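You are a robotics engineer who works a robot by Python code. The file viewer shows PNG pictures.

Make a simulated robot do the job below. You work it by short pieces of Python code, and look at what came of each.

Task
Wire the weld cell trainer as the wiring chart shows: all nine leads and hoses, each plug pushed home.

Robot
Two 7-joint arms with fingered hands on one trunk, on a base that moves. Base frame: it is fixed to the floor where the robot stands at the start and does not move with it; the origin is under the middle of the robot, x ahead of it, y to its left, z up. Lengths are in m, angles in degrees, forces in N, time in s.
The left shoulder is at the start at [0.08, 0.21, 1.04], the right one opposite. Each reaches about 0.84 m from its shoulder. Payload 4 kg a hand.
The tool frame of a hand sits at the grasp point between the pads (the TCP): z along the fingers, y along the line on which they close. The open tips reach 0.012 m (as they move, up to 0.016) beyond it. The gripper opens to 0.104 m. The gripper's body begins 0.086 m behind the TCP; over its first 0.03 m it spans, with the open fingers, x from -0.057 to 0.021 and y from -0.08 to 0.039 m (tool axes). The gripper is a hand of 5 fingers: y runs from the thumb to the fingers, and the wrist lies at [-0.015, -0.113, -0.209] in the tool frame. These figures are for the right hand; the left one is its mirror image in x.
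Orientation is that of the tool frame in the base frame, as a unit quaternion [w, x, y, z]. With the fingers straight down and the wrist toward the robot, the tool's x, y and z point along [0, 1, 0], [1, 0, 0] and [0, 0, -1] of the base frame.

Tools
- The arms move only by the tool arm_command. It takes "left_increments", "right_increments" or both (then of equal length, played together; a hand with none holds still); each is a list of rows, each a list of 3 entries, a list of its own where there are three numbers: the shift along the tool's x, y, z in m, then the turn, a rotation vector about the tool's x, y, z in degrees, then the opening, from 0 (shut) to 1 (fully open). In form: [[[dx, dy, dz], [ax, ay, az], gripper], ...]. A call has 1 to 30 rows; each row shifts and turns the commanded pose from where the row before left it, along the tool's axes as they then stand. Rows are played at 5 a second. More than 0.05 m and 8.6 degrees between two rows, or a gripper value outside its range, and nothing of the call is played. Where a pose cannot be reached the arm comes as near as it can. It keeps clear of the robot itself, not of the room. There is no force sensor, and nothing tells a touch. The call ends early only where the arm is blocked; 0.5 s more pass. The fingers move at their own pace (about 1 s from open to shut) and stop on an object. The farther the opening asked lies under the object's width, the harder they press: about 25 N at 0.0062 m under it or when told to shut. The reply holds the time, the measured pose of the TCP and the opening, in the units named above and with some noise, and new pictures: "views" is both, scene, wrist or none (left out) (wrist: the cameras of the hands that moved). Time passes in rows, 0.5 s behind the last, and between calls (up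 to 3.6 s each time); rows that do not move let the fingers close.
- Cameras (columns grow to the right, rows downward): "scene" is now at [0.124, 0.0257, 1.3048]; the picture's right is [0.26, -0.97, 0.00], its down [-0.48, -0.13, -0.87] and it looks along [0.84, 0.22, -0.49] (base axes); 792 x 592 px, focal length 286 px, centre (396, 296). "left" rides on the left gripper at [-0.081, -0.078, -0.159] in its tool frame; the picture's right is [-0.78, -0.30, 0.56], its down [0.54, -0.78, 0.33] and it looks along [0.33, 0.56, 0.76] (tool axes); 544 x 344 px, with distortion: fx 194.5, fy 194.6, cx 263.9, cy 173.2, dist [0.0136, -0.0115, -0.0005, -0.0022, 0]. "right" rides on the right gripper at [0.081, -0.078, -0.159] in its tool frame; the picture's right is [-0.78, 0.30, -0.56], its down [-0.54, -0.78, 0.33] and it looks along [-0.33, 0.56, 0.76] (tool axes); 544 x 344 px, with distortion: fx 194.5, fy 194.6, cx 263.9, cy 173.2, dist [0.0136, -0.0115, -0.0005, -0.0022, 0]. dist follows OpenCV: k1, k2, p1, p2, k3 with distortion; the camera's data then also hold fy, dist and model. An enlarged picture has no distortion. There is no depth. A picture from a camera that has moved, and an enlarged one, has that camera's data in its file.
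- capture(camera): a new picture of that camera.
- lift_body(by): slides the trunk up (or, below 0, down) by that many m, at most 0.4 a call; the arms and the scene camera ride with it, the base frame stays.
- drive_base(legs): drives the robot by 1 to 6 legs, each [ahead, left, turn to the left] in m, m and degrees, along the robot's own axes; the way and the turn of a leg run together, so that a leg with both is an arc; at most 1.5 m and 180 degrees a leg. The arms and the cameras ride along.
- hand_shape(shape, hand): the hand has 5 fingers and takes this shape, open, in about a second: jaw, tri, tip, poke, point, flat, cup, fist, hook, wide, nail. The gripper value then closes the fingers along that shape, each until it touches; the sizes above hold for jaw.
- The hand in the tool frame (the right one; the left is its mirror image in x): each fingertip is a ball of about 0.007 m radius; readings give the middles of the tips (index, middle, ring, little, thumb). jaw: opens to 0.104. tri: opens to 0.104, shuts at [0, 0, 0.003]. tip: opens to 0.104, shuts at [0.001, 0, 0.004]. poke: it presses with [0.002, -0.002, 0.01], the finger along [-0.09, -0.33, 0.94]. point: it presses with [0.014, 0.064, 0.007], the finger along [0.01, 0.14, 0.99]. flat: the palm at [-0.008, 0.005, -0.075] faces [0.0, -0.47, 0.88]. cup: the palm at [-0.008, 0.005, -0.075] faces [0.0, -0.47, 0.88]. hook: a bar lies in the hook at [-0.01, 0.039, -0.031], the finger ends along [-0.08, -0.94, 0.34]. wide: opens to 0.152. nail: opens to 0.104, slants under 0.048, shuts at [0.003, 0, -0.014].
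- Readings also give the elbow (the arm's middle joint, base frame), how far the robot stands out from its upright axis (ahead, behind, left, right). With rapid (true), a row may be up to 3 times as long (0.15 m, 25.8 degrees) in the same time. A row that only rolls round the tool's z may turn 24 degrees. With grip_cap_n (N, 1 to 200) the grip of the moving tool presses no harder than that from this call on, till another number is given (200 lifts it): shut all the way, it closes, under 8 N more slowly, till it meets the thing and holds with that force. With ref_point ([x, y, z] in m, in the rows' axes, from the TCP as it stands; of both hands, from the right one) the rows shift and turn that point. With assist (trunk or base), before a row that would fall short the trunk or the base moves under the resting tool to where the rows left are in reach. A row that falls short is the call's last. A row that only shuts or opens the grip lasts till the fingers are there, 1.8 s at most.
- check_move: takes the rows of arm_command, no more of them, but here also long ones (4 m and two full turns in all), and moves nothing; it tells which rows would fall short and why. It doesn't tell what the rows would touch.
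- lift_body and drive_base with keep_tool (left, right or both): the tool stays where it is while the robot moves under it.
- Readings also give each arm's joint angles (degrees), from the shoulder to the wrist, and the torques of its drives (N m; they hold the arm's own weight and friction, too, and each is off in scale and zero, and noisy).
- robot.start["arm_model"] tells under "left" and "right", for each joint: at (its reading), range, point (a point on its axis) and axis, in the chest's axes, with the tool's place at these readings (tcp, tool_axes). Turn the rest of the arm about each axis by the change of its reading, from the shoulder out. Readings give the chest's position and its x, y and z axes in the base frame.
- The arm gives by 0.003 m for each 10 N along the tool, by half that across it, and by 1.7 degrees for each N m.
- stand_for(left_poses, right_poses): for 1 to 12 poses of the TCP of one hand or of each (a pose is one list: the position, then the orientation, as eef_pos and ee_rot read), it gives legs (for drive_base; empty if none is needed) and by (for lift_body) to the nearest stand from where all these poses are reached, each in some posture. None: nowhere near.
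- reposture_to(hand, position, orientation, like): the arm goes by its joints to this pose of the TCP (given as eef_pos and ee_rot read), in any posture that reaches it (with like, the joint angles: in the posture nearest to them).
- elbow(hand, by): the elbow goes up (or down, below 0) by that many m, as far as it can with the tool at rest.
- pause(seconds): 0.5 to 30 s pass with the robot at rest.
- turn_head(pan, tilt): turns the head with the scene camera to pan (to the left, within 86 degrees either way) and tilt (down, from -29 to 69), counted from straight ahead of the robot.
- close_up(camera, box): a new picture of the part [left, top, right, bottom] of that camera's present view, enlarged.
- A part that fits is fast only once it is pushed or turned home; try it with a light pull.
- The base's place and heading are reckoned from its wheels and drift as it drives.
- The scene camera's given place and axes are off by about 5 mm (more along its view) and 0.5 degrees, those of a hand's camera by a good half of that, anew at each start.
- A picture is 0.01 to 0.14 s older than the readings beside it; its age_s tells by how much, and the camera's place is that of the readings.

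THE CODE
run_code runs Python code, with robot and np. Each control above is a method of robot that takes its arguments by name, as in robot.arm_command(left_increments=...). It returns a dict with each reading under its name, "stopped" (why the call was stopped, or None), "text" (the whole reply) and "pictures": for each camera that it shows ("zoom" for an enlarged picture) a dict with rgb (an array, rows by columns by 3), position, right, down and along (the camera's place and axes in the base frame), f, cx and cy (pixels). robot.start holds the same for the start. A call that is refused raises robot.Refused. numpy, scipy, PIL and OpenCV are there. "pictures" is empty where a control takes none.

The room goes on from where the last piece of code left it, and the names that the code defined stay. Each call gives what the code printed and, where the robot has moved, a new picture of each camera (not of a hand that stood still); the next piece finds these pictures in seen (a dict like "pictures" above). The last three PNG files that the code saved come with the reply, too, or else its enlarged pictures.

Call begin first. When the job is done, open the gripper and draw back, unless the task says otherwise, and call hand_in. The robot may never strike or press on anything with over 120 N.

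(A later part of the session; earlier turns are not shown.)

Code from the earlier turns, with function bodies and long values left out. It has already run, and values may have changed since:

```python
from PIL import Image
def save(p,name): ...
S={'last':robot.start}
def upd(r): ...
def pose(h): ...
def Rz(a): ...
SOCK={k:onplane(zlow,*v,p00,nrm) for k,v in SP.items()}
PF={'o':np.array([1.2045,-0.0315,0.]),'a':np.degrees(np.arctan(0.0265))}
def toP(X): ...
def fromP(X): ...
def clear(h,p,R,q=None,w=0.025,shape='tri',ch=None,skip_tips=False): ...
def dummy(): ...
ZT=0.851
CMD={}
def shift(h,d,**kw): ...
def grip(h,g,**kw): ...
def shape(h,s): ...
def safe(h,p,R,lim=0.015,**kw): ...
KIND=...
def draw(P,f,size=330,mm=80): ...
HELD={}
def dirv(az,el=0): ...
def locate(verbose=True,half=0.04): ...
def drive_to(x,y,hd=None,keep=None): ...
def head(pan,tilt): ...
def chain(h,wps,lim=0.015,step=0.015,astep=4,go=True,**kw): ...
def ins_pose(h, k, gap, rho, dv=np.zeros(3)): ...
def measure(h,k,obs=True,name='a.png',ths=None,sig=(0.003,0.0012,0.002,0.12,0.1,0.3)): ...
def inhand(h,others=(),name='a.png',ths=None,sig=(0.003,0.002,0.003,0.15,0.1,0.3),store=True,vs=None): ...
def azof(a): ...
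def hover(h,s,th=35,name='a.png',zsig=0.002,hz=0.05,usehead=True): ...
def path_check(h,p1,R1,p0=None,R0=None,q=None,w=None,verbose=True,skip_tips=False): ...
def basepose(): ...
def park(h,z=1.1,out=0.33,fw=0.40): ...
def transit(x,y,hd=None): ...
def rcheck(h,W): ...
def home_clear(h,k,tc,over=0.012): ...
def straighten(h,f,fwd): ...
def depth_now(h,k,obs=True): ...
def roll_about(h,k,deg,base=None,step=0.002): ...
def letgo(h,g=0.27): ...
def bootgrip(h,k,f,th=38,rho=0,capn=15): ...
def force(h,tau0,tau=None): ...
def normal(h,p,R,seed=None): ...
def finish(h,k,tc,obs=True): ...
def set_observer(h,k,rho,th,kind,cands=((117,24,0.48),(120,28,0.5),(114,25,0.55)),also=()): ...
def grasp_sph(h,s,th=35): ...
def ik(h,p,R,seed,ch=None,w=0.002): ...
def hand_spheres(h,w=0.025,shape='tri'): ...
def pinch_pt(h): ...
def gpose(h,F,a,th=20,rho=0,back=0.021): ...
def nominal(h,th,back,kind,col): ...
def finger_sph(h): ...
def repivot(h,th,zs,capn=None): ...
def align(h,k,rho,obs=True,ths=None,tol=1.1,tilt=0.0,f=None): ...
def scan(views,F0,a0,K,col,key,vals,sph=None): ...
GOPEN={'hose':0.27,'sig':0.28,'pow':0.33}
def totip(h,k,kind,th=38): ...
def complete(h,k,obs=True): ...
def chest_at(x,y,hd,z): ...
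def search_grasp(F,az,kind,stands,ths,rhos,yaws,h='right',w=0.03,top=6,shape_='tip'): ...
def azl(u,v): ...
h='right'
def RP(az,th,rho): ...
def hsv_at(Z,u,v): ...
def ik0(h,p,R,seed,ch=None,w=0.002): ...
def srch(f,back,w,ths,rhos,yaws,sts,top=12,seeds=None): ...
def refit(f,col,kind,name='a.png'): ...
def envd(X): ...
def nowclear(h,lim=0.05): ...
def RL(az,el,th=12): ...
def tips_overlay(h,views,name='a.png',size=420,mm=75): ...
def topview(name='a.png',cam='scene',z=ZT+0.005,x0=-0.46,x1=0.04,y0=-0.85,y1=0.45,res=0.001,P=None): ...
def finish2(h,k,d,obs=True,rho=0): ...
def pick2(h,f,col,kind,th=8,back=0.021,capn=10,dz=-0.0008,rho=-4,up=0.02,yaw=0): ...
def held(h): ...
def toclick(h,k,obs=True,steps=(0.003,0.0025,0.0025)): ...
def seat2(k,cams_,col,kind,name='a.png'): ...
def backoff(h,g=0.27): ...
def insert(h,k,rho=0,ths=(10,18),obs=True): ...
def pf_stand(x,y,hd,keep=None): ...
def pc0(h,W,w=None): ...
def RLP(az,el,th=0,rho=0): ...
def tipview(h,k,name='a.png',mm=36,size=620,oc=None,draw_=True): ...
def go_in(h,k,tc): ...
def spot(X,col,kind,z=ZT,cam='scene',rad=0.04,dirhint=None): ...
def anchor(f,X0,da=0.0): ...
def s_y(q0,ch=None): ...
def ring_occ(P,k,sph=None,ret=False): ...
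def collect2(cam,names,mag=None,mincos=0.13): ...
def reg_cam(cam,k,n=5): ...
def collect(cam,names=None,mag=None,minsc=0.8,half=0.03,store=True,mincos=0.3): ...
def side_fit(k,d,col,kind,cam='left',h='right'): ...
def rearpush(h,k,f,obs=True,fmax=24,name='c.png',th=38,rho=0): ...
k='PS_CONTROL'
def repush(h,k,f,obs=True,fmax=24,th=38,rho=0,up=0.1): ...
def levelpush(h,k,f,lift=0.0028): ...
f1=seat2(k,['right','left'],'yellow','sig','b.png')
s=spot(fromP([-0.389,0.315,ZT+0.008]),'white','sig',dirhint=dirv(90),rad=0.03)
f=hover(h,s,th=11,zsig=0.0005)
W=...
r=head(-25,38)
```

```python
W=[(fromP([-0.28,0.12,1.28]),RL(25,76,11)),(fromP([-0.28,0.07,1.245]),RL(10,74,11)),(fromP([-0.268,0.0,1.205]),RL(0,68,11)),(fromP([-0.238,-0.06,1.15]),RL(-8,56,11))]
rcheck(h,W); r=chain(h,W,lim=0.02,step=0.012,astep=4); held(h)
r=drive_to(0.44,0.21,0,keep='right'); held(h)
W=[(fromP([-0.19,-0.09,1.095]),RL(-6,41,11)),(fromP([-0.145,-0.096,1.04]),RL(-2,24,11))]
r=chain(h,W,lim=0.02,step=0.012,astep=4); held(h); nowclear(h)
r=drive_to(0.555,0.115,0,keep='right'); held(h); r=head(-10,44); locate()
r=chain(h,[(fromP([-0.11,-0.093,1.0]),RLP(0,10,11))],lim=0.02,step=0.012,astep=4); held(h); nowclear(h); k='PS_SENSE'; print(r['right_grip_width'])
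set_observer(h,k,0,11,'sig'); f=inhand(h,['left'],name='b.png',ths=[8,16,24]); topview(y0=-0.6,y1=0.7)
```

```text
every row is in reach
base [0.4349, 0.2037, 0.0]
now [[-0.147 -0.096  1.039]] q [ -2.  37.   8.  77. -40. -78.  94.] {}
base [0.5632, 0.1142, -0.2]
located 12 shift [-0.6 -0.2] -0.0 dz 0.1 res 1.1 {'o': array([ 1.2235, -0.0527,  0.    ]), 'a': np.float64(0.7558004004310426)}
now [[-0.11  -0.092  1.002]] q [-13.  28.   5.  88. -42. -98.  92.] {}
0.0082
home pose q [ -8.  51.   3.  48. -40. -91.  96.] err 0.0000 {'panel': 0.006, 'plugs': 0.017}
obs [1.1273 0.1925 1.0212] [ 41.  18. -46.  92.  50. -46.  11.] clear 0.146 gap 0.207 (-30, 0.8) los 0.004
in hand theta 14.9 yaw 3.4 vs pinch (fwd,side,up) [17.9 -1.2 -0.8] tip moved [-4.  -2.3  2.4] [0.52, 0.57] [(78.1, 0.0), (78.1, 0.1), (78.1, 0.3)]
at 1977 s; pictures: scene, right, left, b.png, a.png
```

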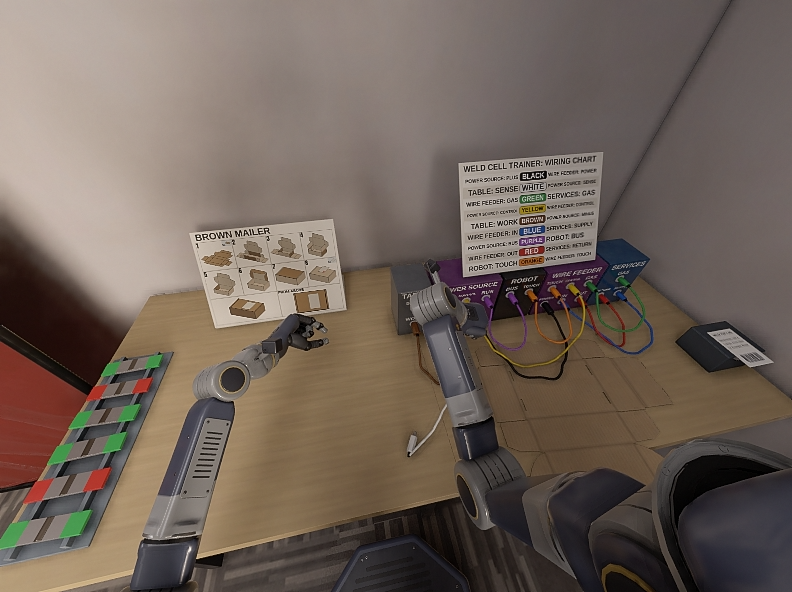

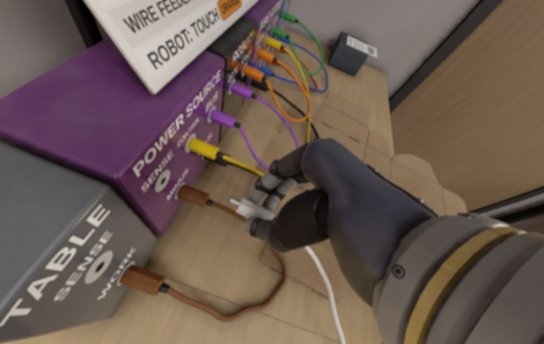

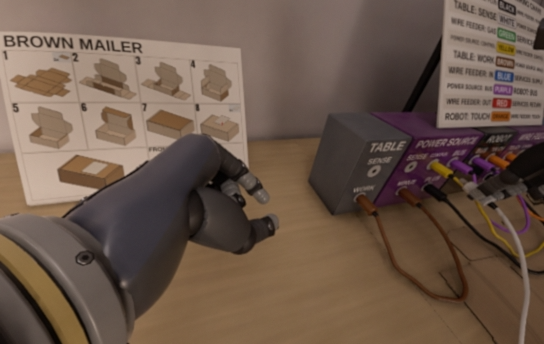

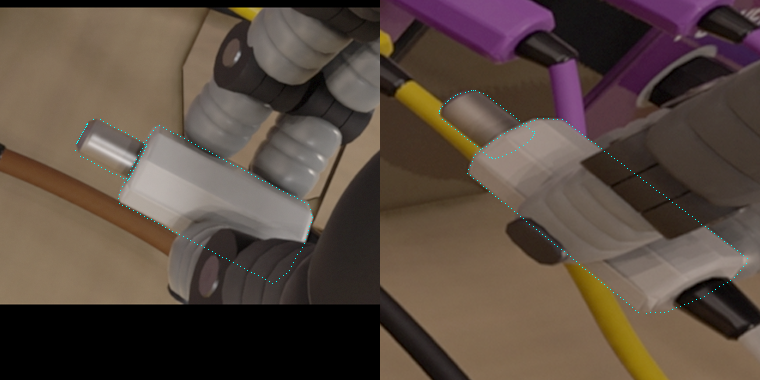

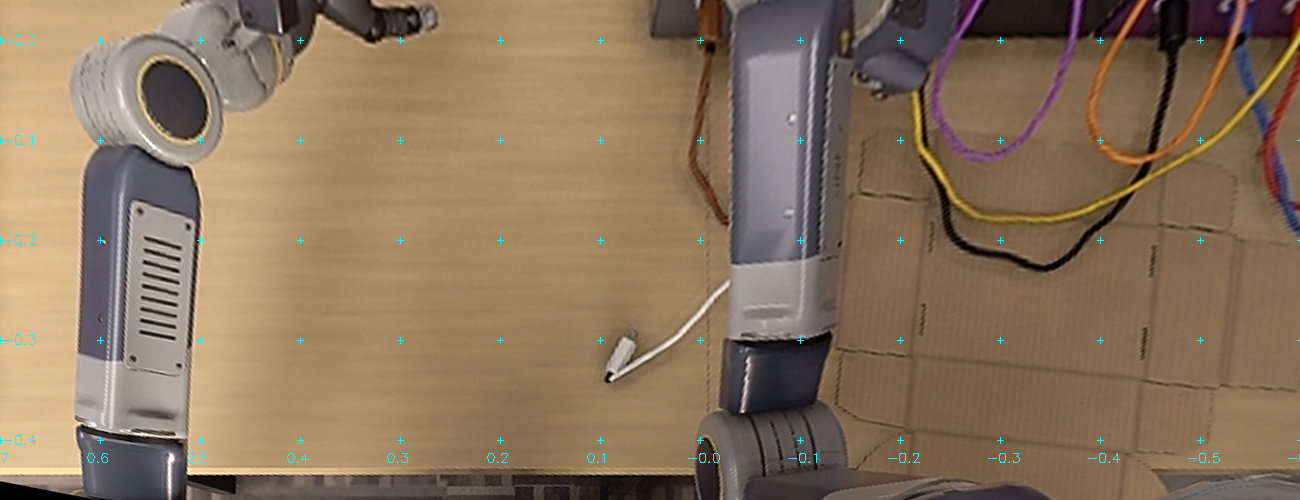

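```python
import inspect
p,R=ins_pose(h,k,0.025,1); r=safe(h,p,R,lim=0.008,step=0.01,astep=3); tc,f=align(h,k,1,ths=[15],tol=0.85); print(home_clear(h,k,tc,0)); tipview(h,k,'b.png')
```

```text
in hand theta 14.0 yaw 1.9 vs pinch (fwd,side,up) [19.2  0.2 -1.3] tip moved [2.  0.2 0.8] [0.58, 0.62] [(88.1, 0.0), (87.3, 0.5), (86.9, 0.6)]
PS_SENSE tip (in,left,up) mm [-22.9  -0.5  -2.7] axis left 1.5 up 1.0 deg | rings 0 0 5 0.3 bias [0. 0. 0.] landing [-0.  -0.2 -1.6] w 0.0077
in hand theta 13.9 yaw 1.3 vs pinch (fwd,side,up) [20.4 -1.  -3. ] tip moved [ 0.7 -1.4  1.9] [0.59, 0.55] [(84.9, 0.0), (84.3, 0.9), (84.0, 0.7)]
PS_SENSE tip (in,left,up) mm [-11.4   1.9  -1.6] axis left 0.9 up 0.5 deg | rings 0 0 5 0.3 bias [0. 0. 0.] landing [-1.2  0.1 -0.5] w 0.0077
in hand theta 14.8 yaw 2.9 vs pinch (fwd,side,up) [19.7 -1.  -2.1] tip moved [-0.6  0.9 -0.6] [0.58, 0.48] [(79.2, 0.0), (79.2, 0.1), (79.2, 0.0)]
PS_SENSE tip (in,left,up) mm [-6.1 -0.8  0.8] axis left -1.2 up -1.1 deg | rings 0 0 4 0.3 bias [0. 0. 0.] landing [-0.9  0.1  0.4] w 0.0077
in hand theta 14.7 yaw 2.8 vs pinch (fwd,side,up) [19.7 -0.5 -1.5] tip moved [ 0.1  0.4 -0.6] [0.52, 0.52] [(76.2, 0.0), (76.2, 0.1), (76.0, 0.3)]
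PS_SENSE tip (in,left,up) mm [-4.3 -1.4  0.4] axis left -0.6 up -0.2 deg | rings 0 0 4 0.3 bias [0. 0. 0.] landing [-0.7 -0.4 -0.3] w 0.0077
in hand theta 15.1 yaw 3.2 vs pinch (fwd,side,up) [20.4 -0.4 -1.5] tip moved [0.7 0.4 0.4] [0.56, 0.5] [(79.1, 0.0), (79.0, 0.2), (79.0, 0.1)]
PS_SENSE tip (in,left,up) mm [-5.8 -1.1  0.1] axis left -1.1 up -0.5 deg | rings 0 0 4 0.3 bias [0. 0. 0.] landing [-1.  -0.4 -0.1] w 0.0077
at home: q [ -8.  46.   4.  56. -40. -89.  93.] err 0.0000 {'plugs': 0.013, 'panel(body)': 0.024}
(0.013, np.float64(4.301269628719193e-06))
at 1982 s; pictures: scene, right, a.png, b.png
```

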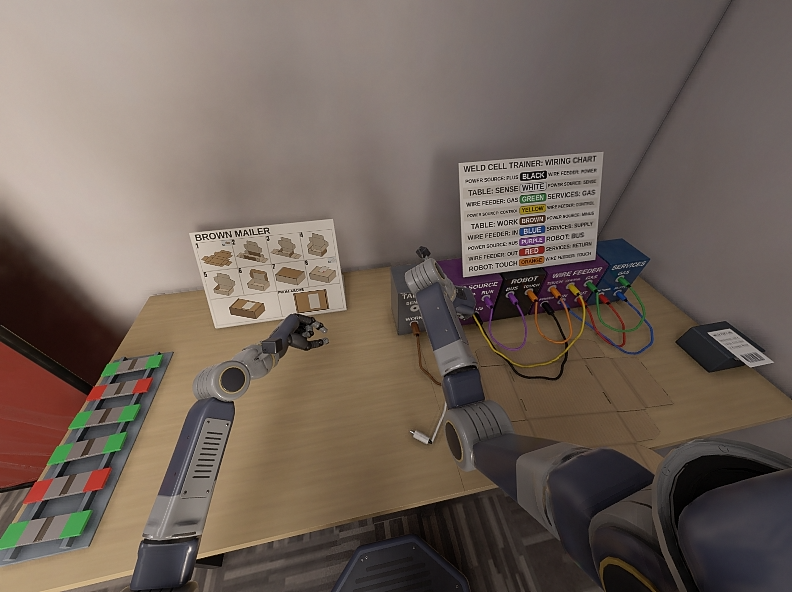

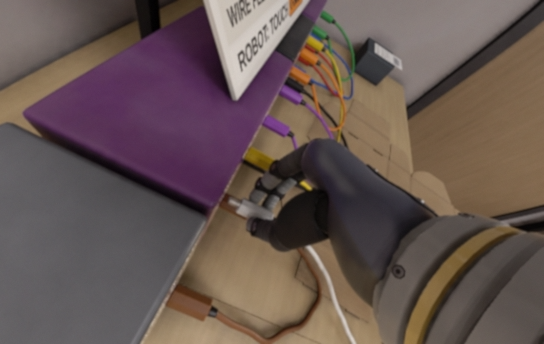

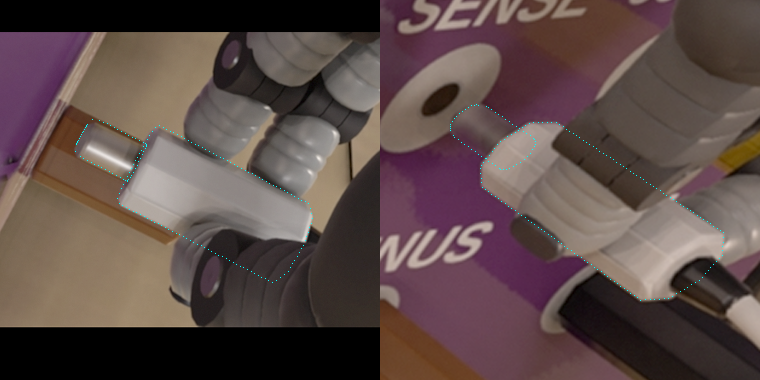

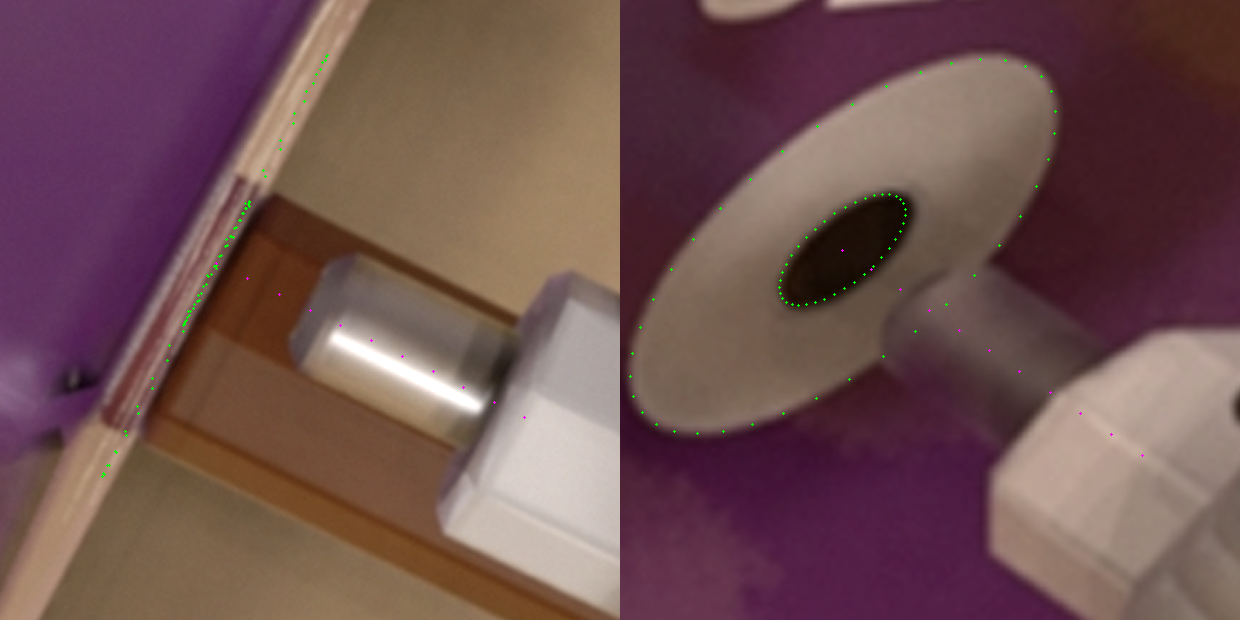

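```python
f=go_in(h,k,tc)
```

```text
in hand theta 16.4 yaw 5.5 vs pinch (fwd,side,up) [19.8 -2.2 -2.4] tip moved [-1.4  0.4  1.5] [0.4, 0.43] [(57.1, 0.0), (57.1, 0.1), (57.0, 0.1)]
PS_SENSE tip (in,left,up) mm [ 4.9 -1.2 -1.5] axis left -3.5 up -2.0 deg | rings 0 0 4 0.3 bias [0. 0. 0.] landing [-1.2 -0.6  0.2] w 0.0079
in hand theta 16.0 yaw 4.8 vs pinch (fwd,side,up) [19.7  0.3 -3.1] tip moved [-0.8  1.9 -0.7] [0.33, 0.38] [(46.9, 0.0), (46.1, 1.8), (45.4, 1.9)]
PS_SENSE tip (in,left,up) mm [ 5.1 -1.8 -0.4] axis left -2.8 up -1.7 deg | rings 0 0 4 0.2 bias [0. 0. 0.] landing [-2.6  1.2  0.8] w 0.0082
at 1984 s; pictures: scene, right, b.png, a.png
```

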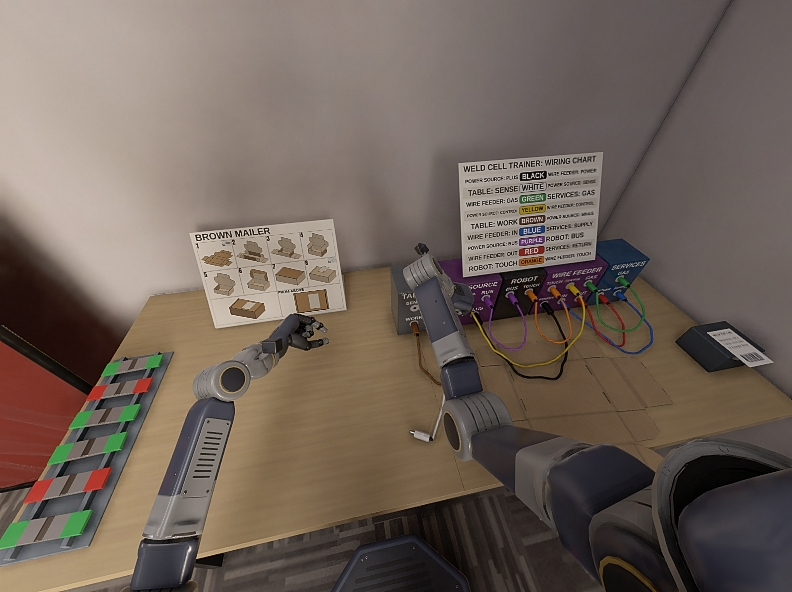

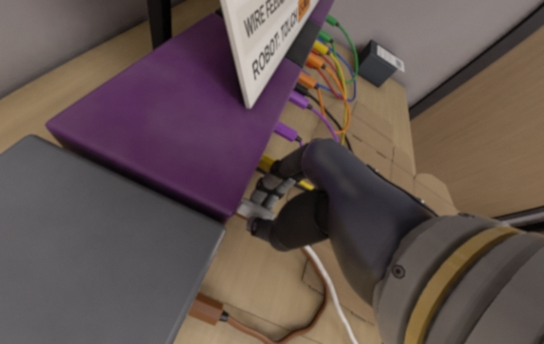

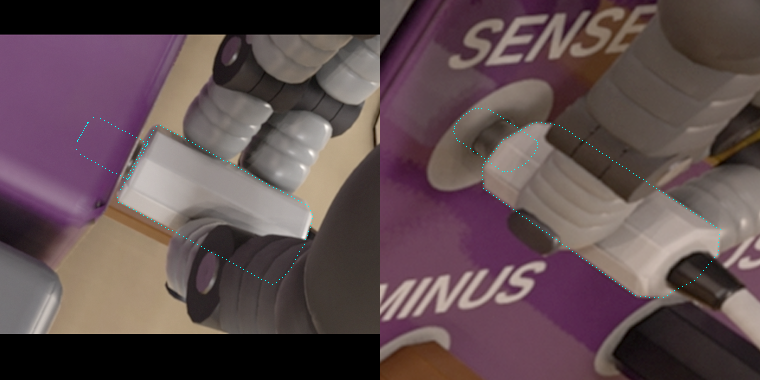

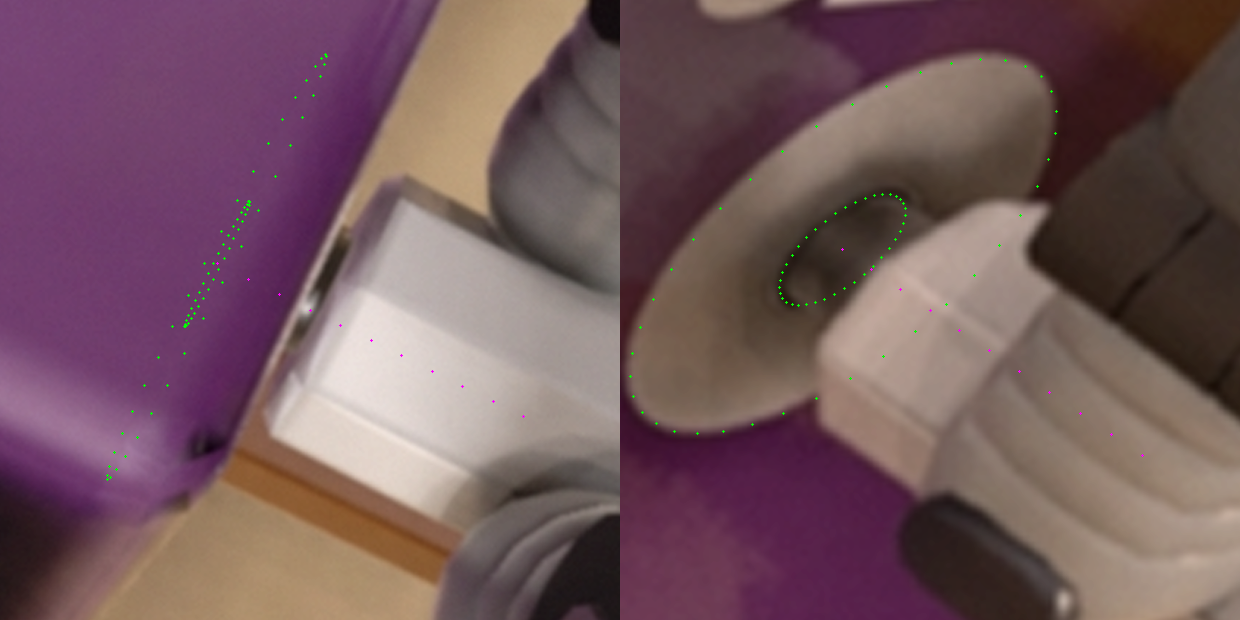

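```python
print(KIND['sig'], (pose(h)[0]-CMD[h][0])*1000)
r=shift(h,Rz(PF['a'])@np.array([0.002,-0.0006,0.0]),step=0.002,learn=False); f=measure(h,k,name='b.png'); print((pose(h)[0]-CMD[h][0])*1000); tipview(h,k,'a.png')
```

```text
{'L': 0.0355, 'D': 0.016, 'l': 0.0122, 'r': 0.004, 'e': 0.45} [-2.5753  1.2359  0.783 ]
in hand theta 17.4 yaw 3.9 vs pinch (fwd,side,up) [19.7 -1.1 -3.8] tip moved [-0.4 -2.3  1.5] [0.39, 0.4] [(54.6, 0.0), (54.6, 0.1), (54.5, 0.2)]
PS_SENSE tip (in,left,up) mm [ 7.3 -2.  -2. ] axis left -1.7 up -3.1 deg | rings 0 0 4 0.2 bias [0. 0. 0.] landing [-2.2 -0.8  0.7] w 0.0088
[-2.183  -0.7906  0.683 ]
at 1985 s; pictures: scene, b.png, a.png
```

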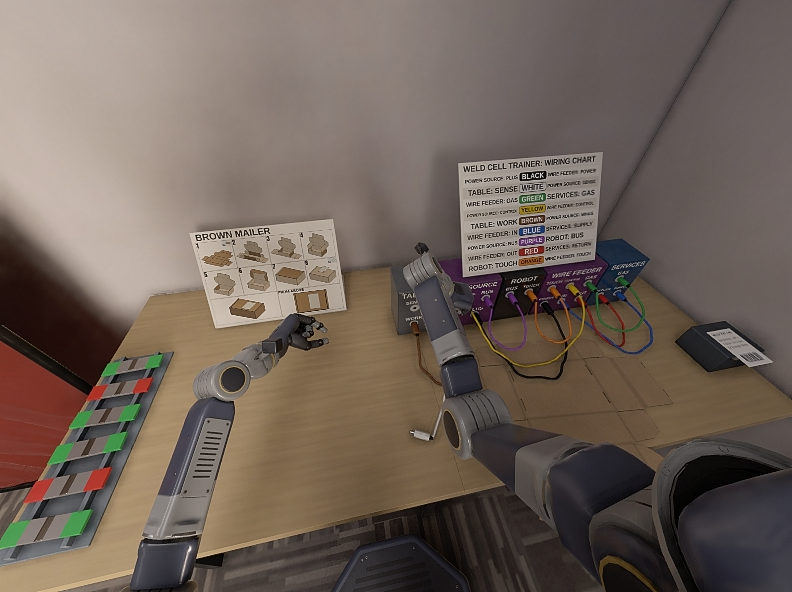

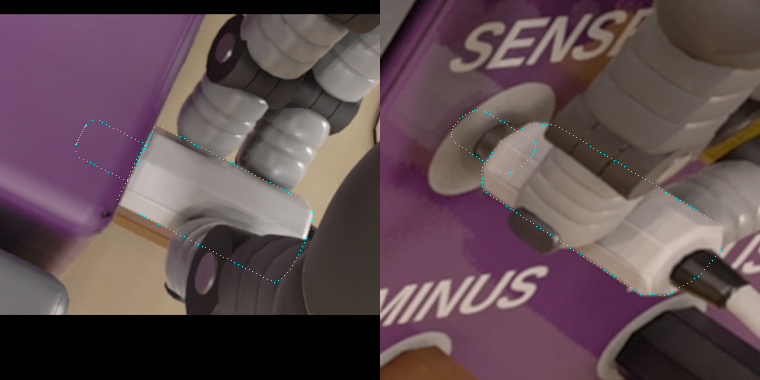

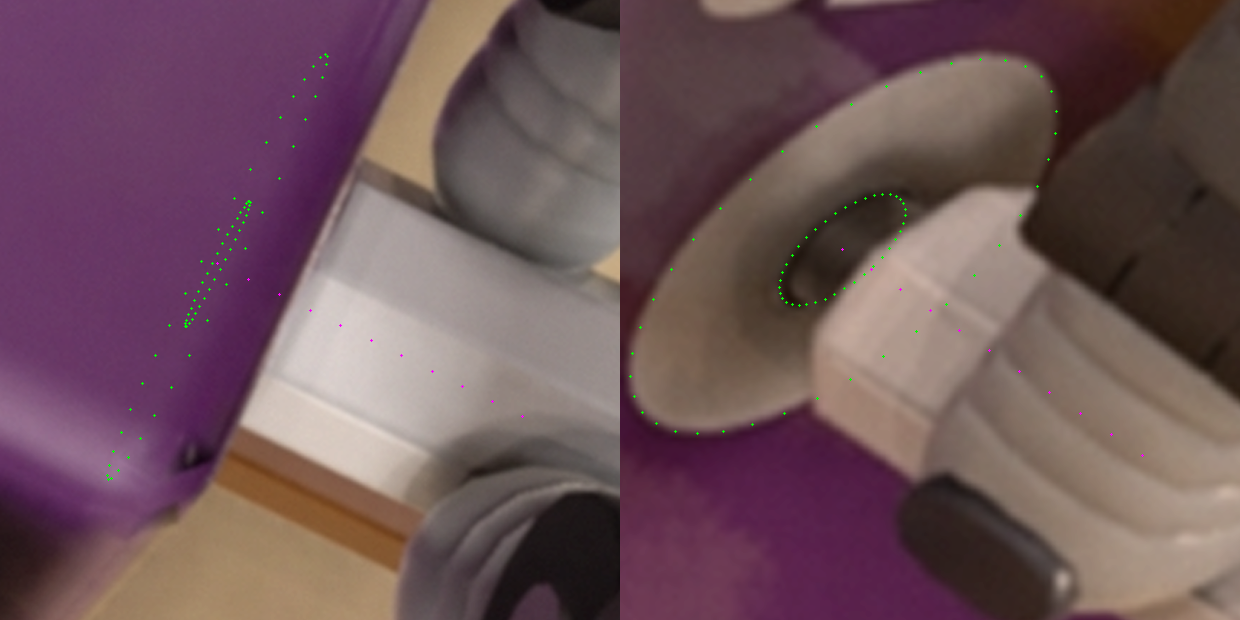

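```python
f=finish2(h,k,-6.2)
f1=seat2(k,['right','left'],'white','sig')
```

```text
tip [ 6.9 -0.7 -1.3] axis [-1.8 -0.7] [0.49, 0.49] [(89.8, 0.0), (89.5, 0.4), (88.8, 0.3)] bias [-0.4 -0.5  0.1]
landed [ 1.4 -0.7 -1.1]
landed [-0.7 -0.9  2.3]
landed [0.7 0.9 0.2]
w 0.0
  shoulder [-5.1 -0.8 -1.4] axis up 3.7 [0.55] F [9.8 0.5 0.3] [-5.6 -0.9  0.2] 0.0
  shoulder [-4.5 -0.8 -1.3] axis up 2.9 [0.54] F [7.7 0.4 0.3] [-3.4 -2.2 -0.7] 0.0
  shoulder [-4.2 -0.8 -1. ] axis up 2.1 [0.54] F [14.5  0.6  0.2] [-7.4 -2.3  0.9] 0.0
  shoulder [-4.1 -0.8 -0.9] axis up 0.6 [0.53] F [10.8  1.2  1.6] [-6.2 -2.9 -1.8] 0.0
  shoulder [-2.1 -0.7 -0.8] axis up 2.6 [0.48] F [ 2.8  1.7 -3.8] [-3.6 -1.3  2.5] 0.0
  shoulder [-2.  -0.9 -0.9] axis up 1.9 [0.45] F [ 1.3  1.  -1.4] [-1.9 -2.8  2.3] 0.0
  shoulder [-2.  -1.1 -1. ] axis up 1.6 [0.46] F [ 1.1  2.5 -2.3] [-2.6 -2.5  3.4] 0.0
  shoulder [-1.9 -0.9 -0.9] axis up 1.6 [0.47] F [ 2.6  2.8 -2.4] [-2.6 -2.9  1.8] 0.0
  shoulder [-1.8 -0.6 -1.4] axis up 0.8 [0.45] F [-0.5 -2.2  1. ] [-0.3 -0.4  0.7] 0.0
  shoulder [-2.7 -0.6 -0.5] axis up 0.9 [0.46] F [-1.5 -1.8  1.9] [-0.4 -0.4 -0.9] 0.0
  relaxed lag [ 0.1 -0.9 -0.7]
PS_SENSE shoulder (in,left,up) mm [-2.8 -0.  -0.1] [0.48, 0.49] [(87.1, 0.0), (87.1, 0.1), (87.0, 0.1)]
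PS_SENSE shoulder (in,left,up) mm [-2.5 -0.2 -0.7] axis left,up [0.9 2.7] [0.49, 0.49] (90.3, 0.0)
at 2020 s; pictures: scene, right, c.png, b.png, a.png
```

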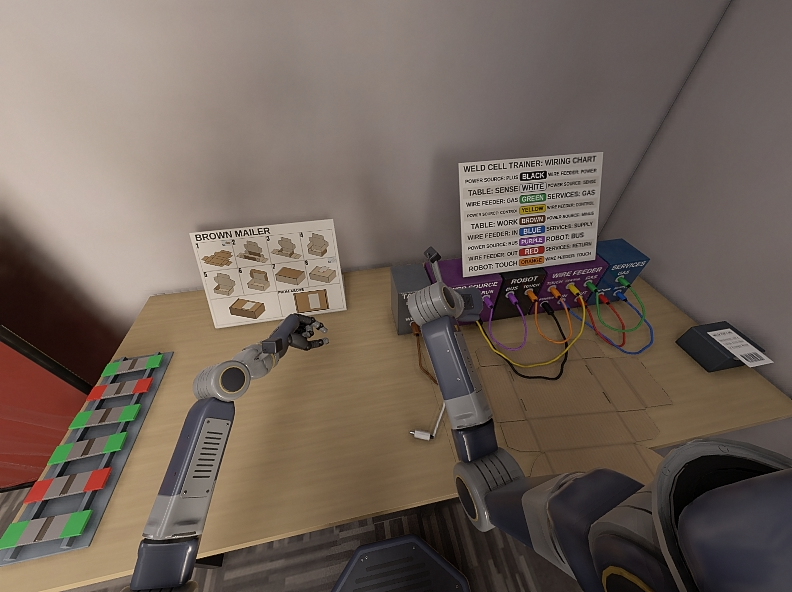

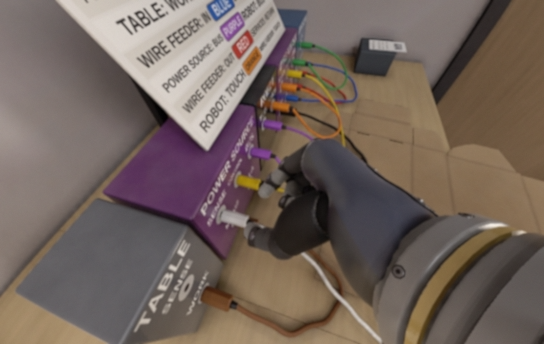

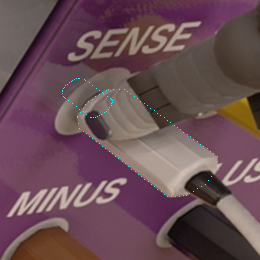

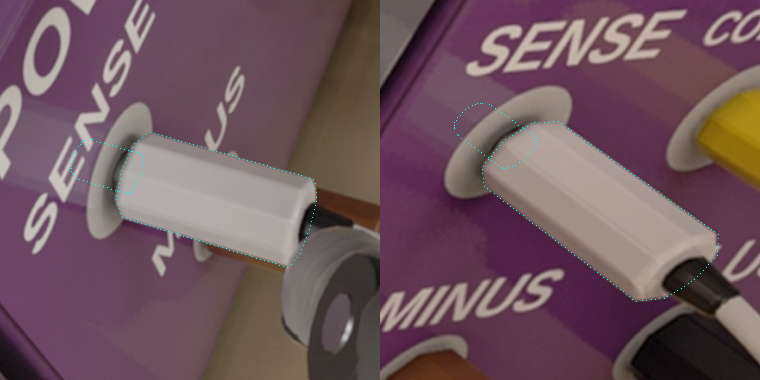

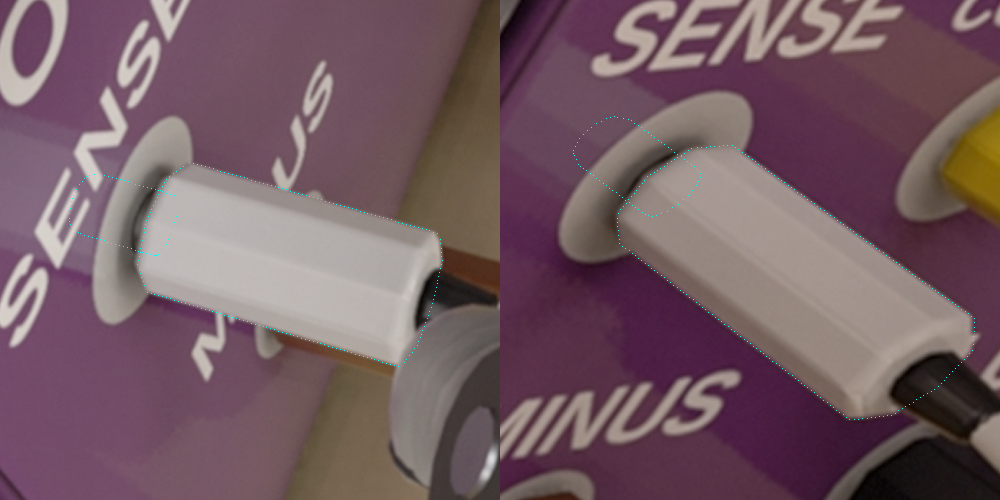

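```python
levelpush(h,k,f1,lift=0.0012)
f1=seat2(k,['right','left'],'white','sig')
```

```text
landed [-0.8 -0.9  0.9]
w 0.0
  shoulder [-2.2 -0.8 -1. ] axis up 2.4 [0.49] F [ 6.8 -0.5  0.3] [-7.  -1.3  1.1] 0.0
  shoulder [-2.  -0.8 -0.9] axis up 2.3 [0.51] F [ 9.7 -0.4  0.4] [-7.  -2.  -1.1] 0.0
  shoulder [-1.7 -0.8 -0.8] axis up 2.1 [0.53] F [13.9  0.2  1. ] [-7.8 -2.  -0.4] 0.0
  shoulder [-0.8 -0.6 -0.7] axis up 2.5 [0.48] F [11.8  2.3 -1.8] [-8.7 -2.9  0.5] 0.0
  shoulder [-0.7 -0.6 -0.8] axis up 2.7 [0.49] F [18.6  2.5 -1.6] [-10.8  -2.    1.4] 0.0
  relaxed lag [ 4.   2.1 -0.5]
PS_SENSE shoulder (in,left,up) mm [-0.7 -0.1 -0.5] axis left,up [0.5 2.4] [0.5, 0.45] (86.1, 0.0)
at 2035 s; pictures: scene, right, c.png, a.png
```

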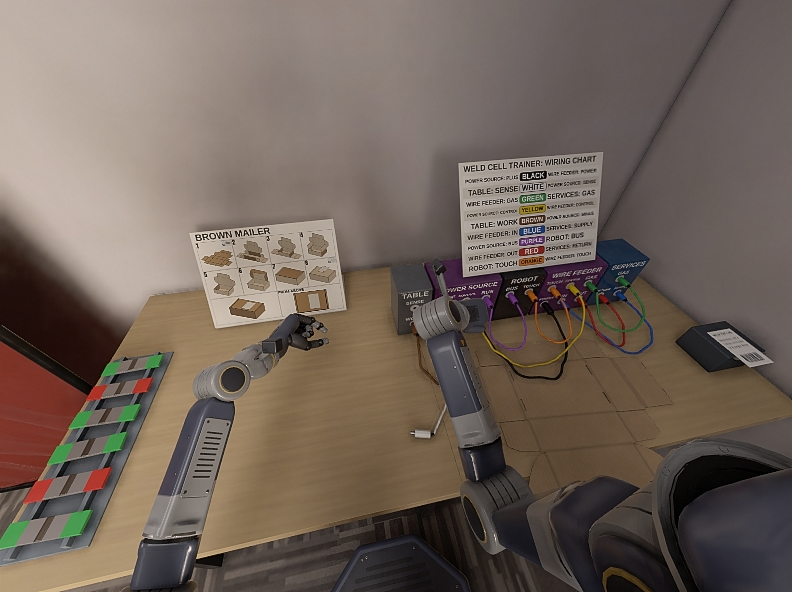

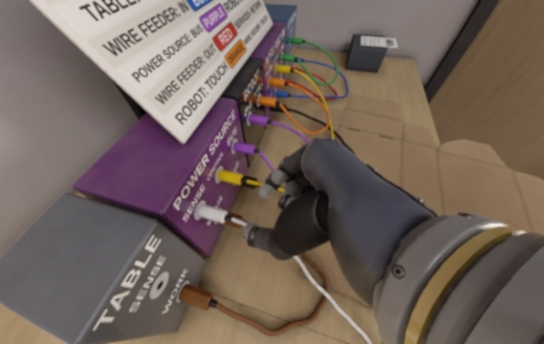

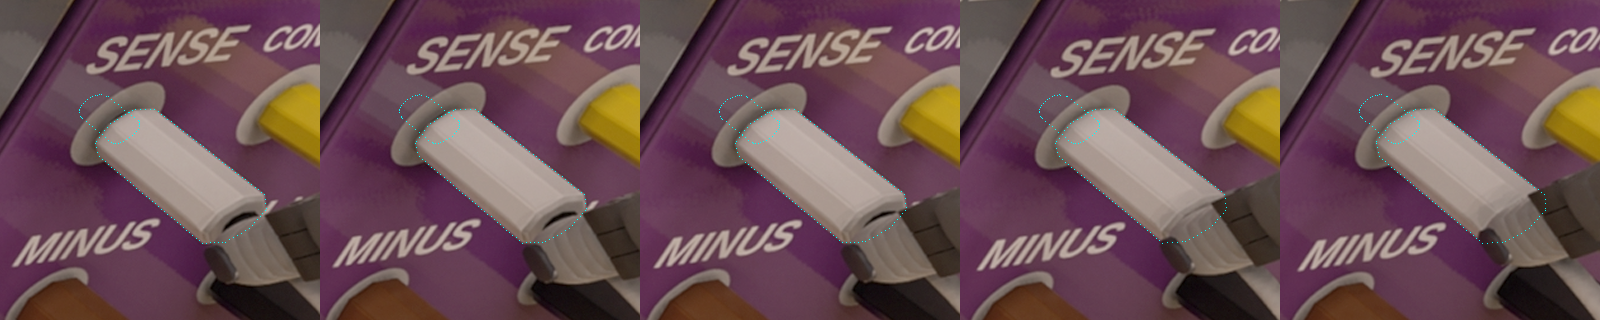

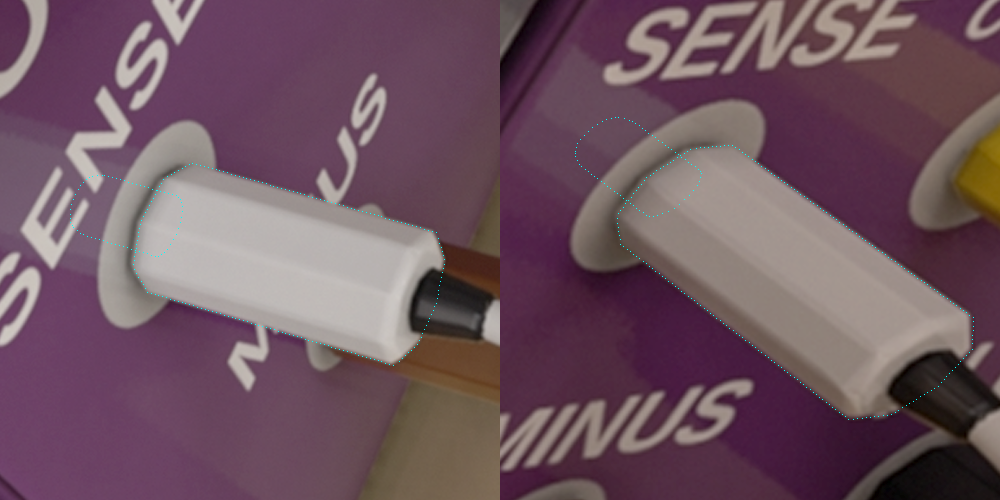

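```python
levelpush(h,k,f1,lift=0.003)
f1=seat2(k,['right','left'],'white','sig')
```

```text
landed [-0.2 -0.3  0.1]
w 0.0028
  shoulder [-0.6 -0.6 -0.4] axis up 0.3 [0.52] F [ 8.2 -0.1  0.7] [-4.2 -0.4 -0. ] 0.0018
  shoulder [-0.5 -0.6 -0.2] axis up -1.3 [0.49] F [13.  -0.4  1.6] [-5.8 -2.  -1.6] 0.0018
  shoulder [-0.5 -0.6 -0.2] axis up -1.1 [0.48] F [10.2  1.8 -0.3] [-6.3 -1.6  1.4] 0.0011
  shoulder [-0.5 -0.6 -0.2] axis up -0.9 [0.48] F [19.   0.8 -3.3] [-6.7 -3.2  1. ] 0.0037
  relaxed lag [ 2.3  0.6 -0.6]
PS_SENSE shoulder (in,left,up) mm [-0.4 -0.1 -0.7] axis left,up [-0.1  0.2] [0.46, 0.42] (79.5, 0.0)
at 2048 s; pictures: scene, right, c.png, a.png
```

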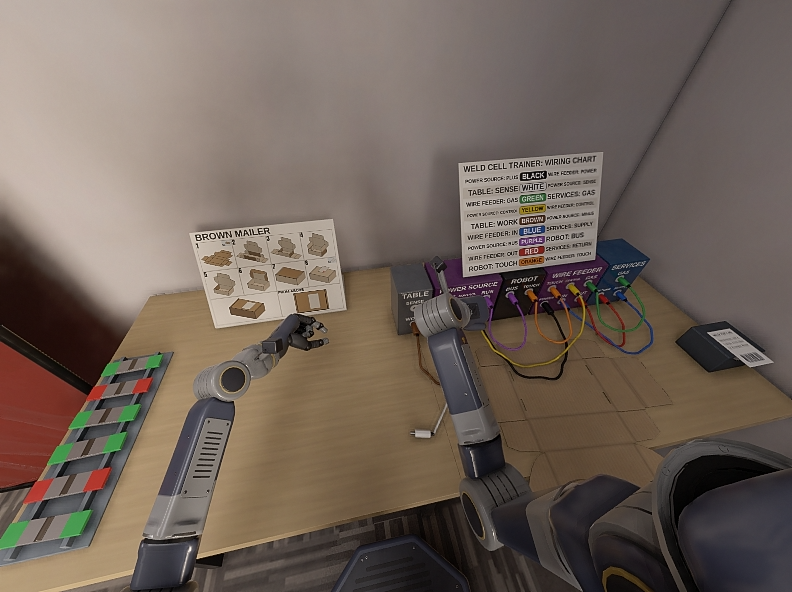

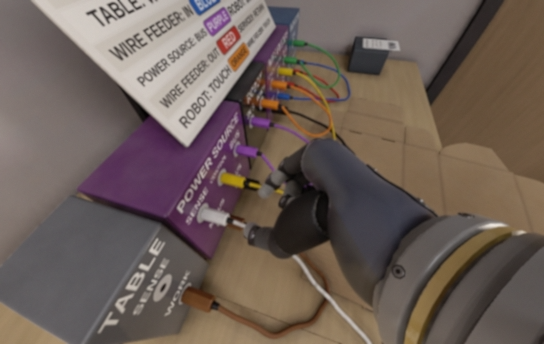

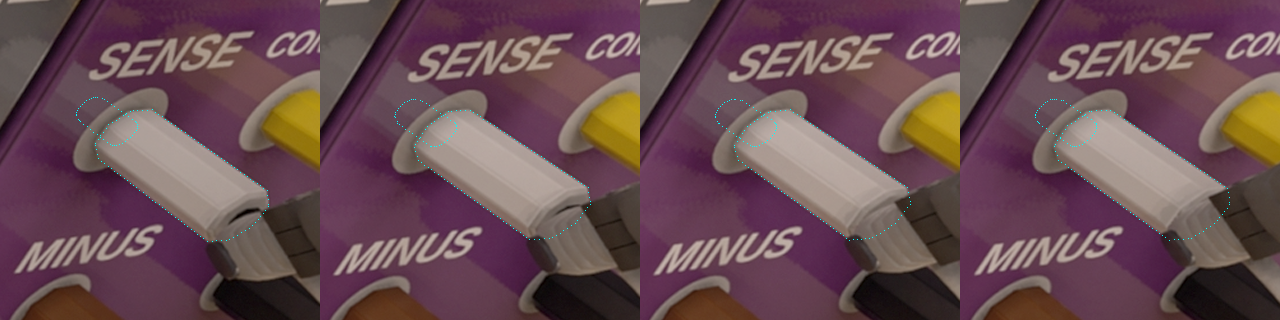

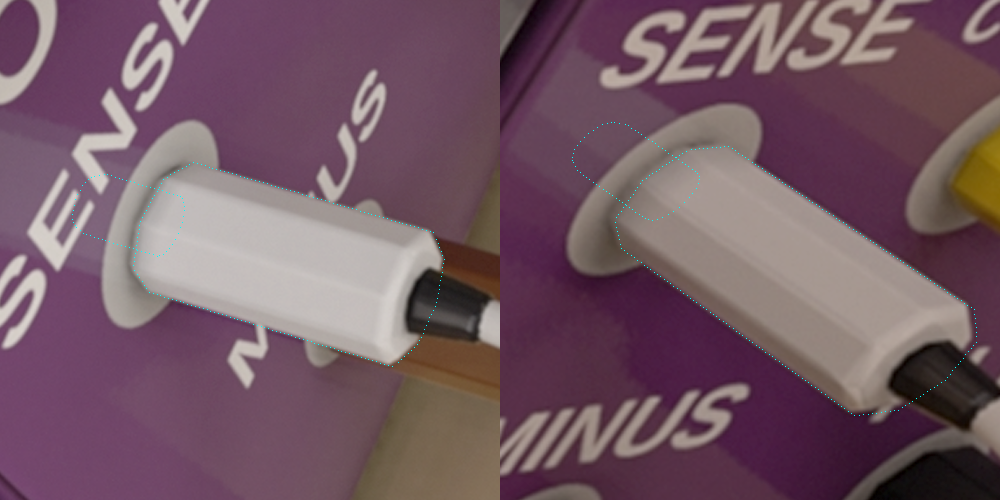

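```python
r=shift(h,[-0.06,0,0.05],step=0.02)
print(toP(SOCK['T_SENSE']), toP(SOCK['PS_SENSE']), toP(SOCK['T_WORK']))
```

```text
[[-0.      0.0001  0.9694]] [[ 0.     -0.0927  0.9694]] [[-0.     -0.      0.9016]]
at 2049 s; pictures: scene, right
```

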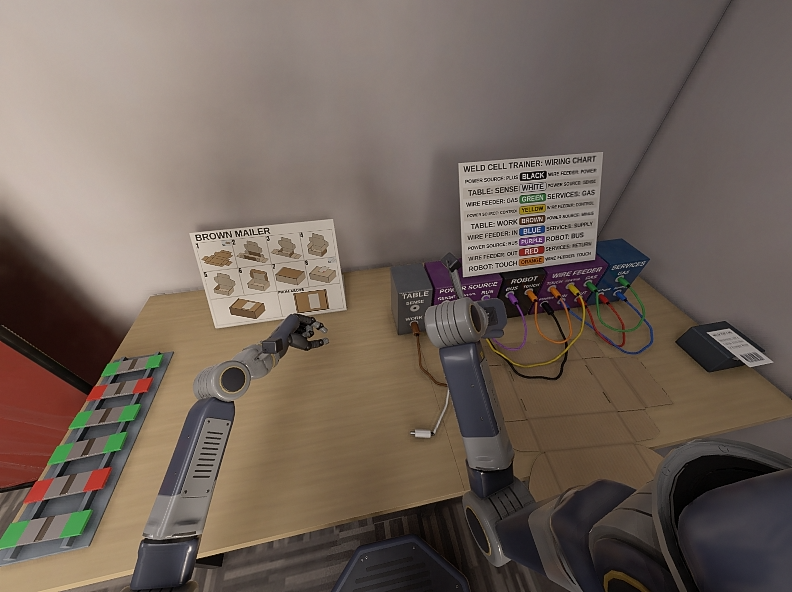

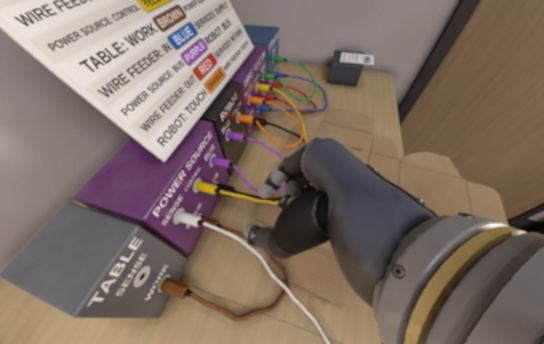

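```python
X=fromP([-0.32,0.075,ZT+0.008]); X=np.array(X).reshape(-1)
s=spot(X,'white','sig',z=ZT,cam='scene',dirhint=dirv(80)); print(toP(s['F'])); save(s['view'],'a.png')
sP=dict(F=toP(s['F'])[0],az=azof(s['a'])-PF['a']); print(sP)
print(pose('left'), S['last']['robot x, y, heading'])
```

```text
spot [0.9266 0.0092 0.859 ] az 75 score 0.91
[[-0.296   0.0658  0.859 ]]
{'F': array([-0.296 ,  0.0658,  0.859 ]), 'az': np.float64(74.24419959956896)}
(array([1.1262, 0.1942, 1.0231]), array([[ 0.1366,  0.9657,  0.2207],
       [ 0.6978,  0.0644, -0.7134],
       [-0.7032,  0.2515, -0.6651]])) [0.5632, 0.1143, -0.2]
at 2049 s; pictures: a.png
```

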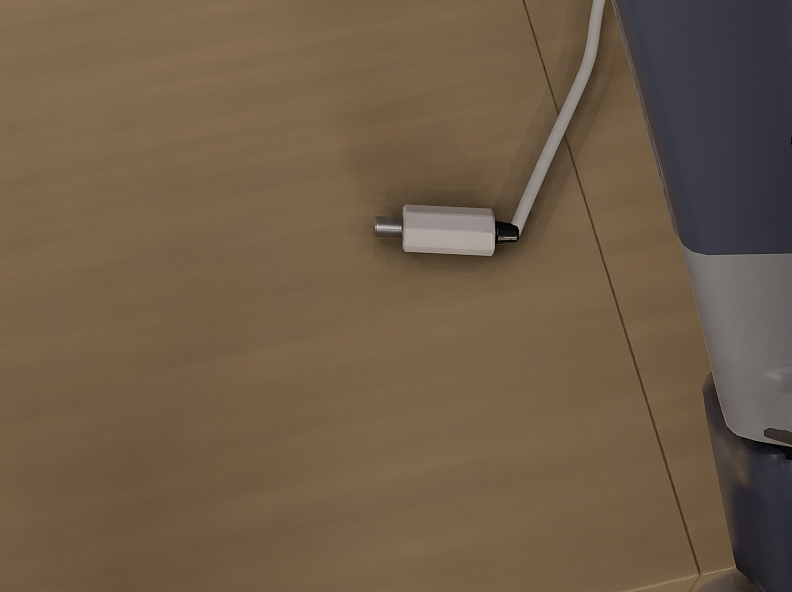

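```python
for hh in ('left','right'):
    p,R=pose(hh)
    for dy in (0,0.05,0.1):
        print(hh,dy,{a:b for a,b in clear(hh,p+[0,dy,0],R,None,0.03,S['last'][hh+'_shape']).items() if b<0.1})
```

```text
left 0 {}
left 0.05 {}
left 0.1 {}
right 0 {}
right 0.05 {}
right 0.1 {}
at 2049 s; pictures: none, as the robot has not moved
```

```python
r=shift('right',[-0.02,0,0.03],step=0.02)
r=drive_to(0.555,0.21); locate(); k='T_SENSE'
nowclear('left'); nowclear('right')
X=np.array(fromP(sP['F'])).reshape(-1)
try:
    s=spot(X,'white','sig',z=ZT,cam='scene',dirhint=dirv(75)); print(toP(s['F'])); save(s['view'],'a.png')
except Exception as ex: print(ex)
```

```text
base [0.5525, 0.2072, -0.4]
located 10 shift [-0.6 -0.9] -0.07 dz -0.1 res 1.0 {'o': array([ 1.2229, -0.0536,  0.    ]), 'a': np.float64(0.6874189903315314)}
now [[-0.099  0.341  1.022]] q [ 49.  21. -57.  93.  51. -43.  14.] {}
now [[-0.175  0.003  1.114]] q [ -16.   23.    4.  116.  -46. -103.   88.] {}
spot [0.9287 0.0208 0.859 ] az 75 score 0.56
[[-0.2933  0.0779  0.859 ]]
at 2052 s; pictures: scene, right, left, a.png
```

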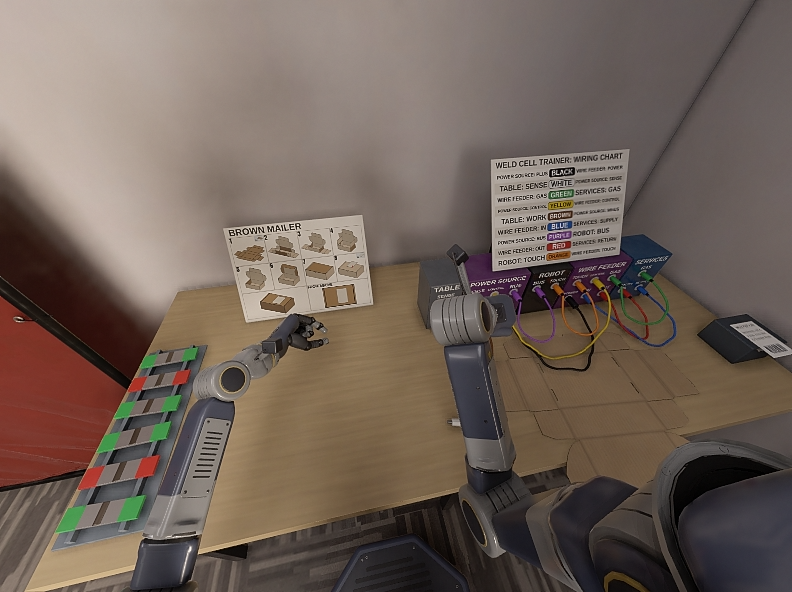

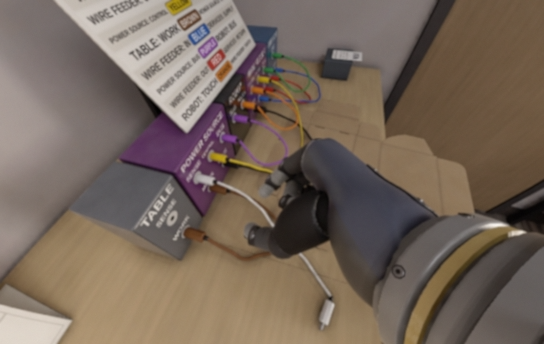

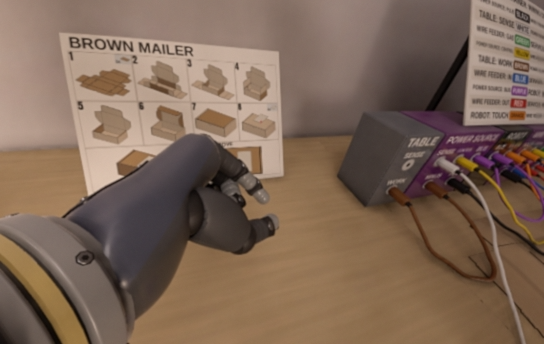

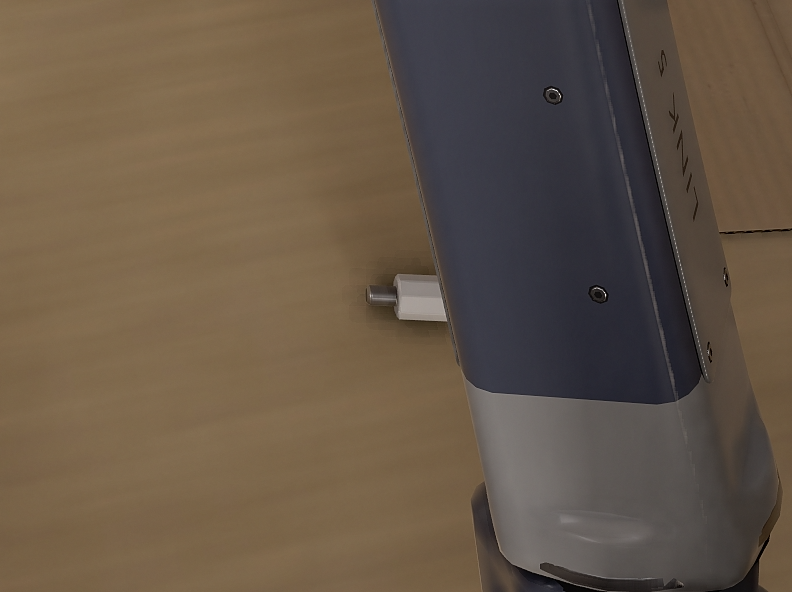

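```python
s=spot(X,'white','sig',z=ZT,cam='right',dirhint=dirv(75)); print(toP(s['F'])); save(s['view'],'a.png')
r=set_observer(h,k,0,12,'sig',also=[grasp_sph(h,s,11)])
r=shape(h,'tri'); r=grip(h,0.28)
pg,Rg=gpose(h,s['F'],s['a'],11,-3,0.019)
wps=[(np.array(fromP([-0.26,0.02,1.03])).reshape(-1),RP(35,22,-3)),(pg+[0,0,0.09]-s['a']*0.02,Rg)]
chain(h,wps,go=False)
print(path_check(h,pg,Rg,wps[1][0],Rg,None))
```

```text
spot [0.9257 0.0093 0.859 ] az 75 score 0.92
[[-0.2964  0.0665  0.859 ]]
home pose q [ -8.  52.   3.  46. -40. -90.  97.] err 0.0000 {'panel': 0.007}
obs [1.1254 0.2844 1.0212] [ 40.  19. -46.  91.  50. -45.  12.] clear 0.147 gap 0.206 (-30, 0.8) los 0.004
q [ -6.  -5.   2. 131. -23. -87.  59.] err 0.0000 {}
q [ -2. -21.  14. 127.  11. -66.   8.] err 0.0000 {}
q [-14. -26.  15. 112.   4. -46.  20.] err 0.0001 {'table': -0.0, 'card': 0.056}
(array([-14.3451, -25.9304,  14.6   , 112.0013,   4.3961, -45.5968,  19.6384]), np.float64(0.00014891652438362373), -0.0)
at 2055 s; pictures: scene, left, a.png
```

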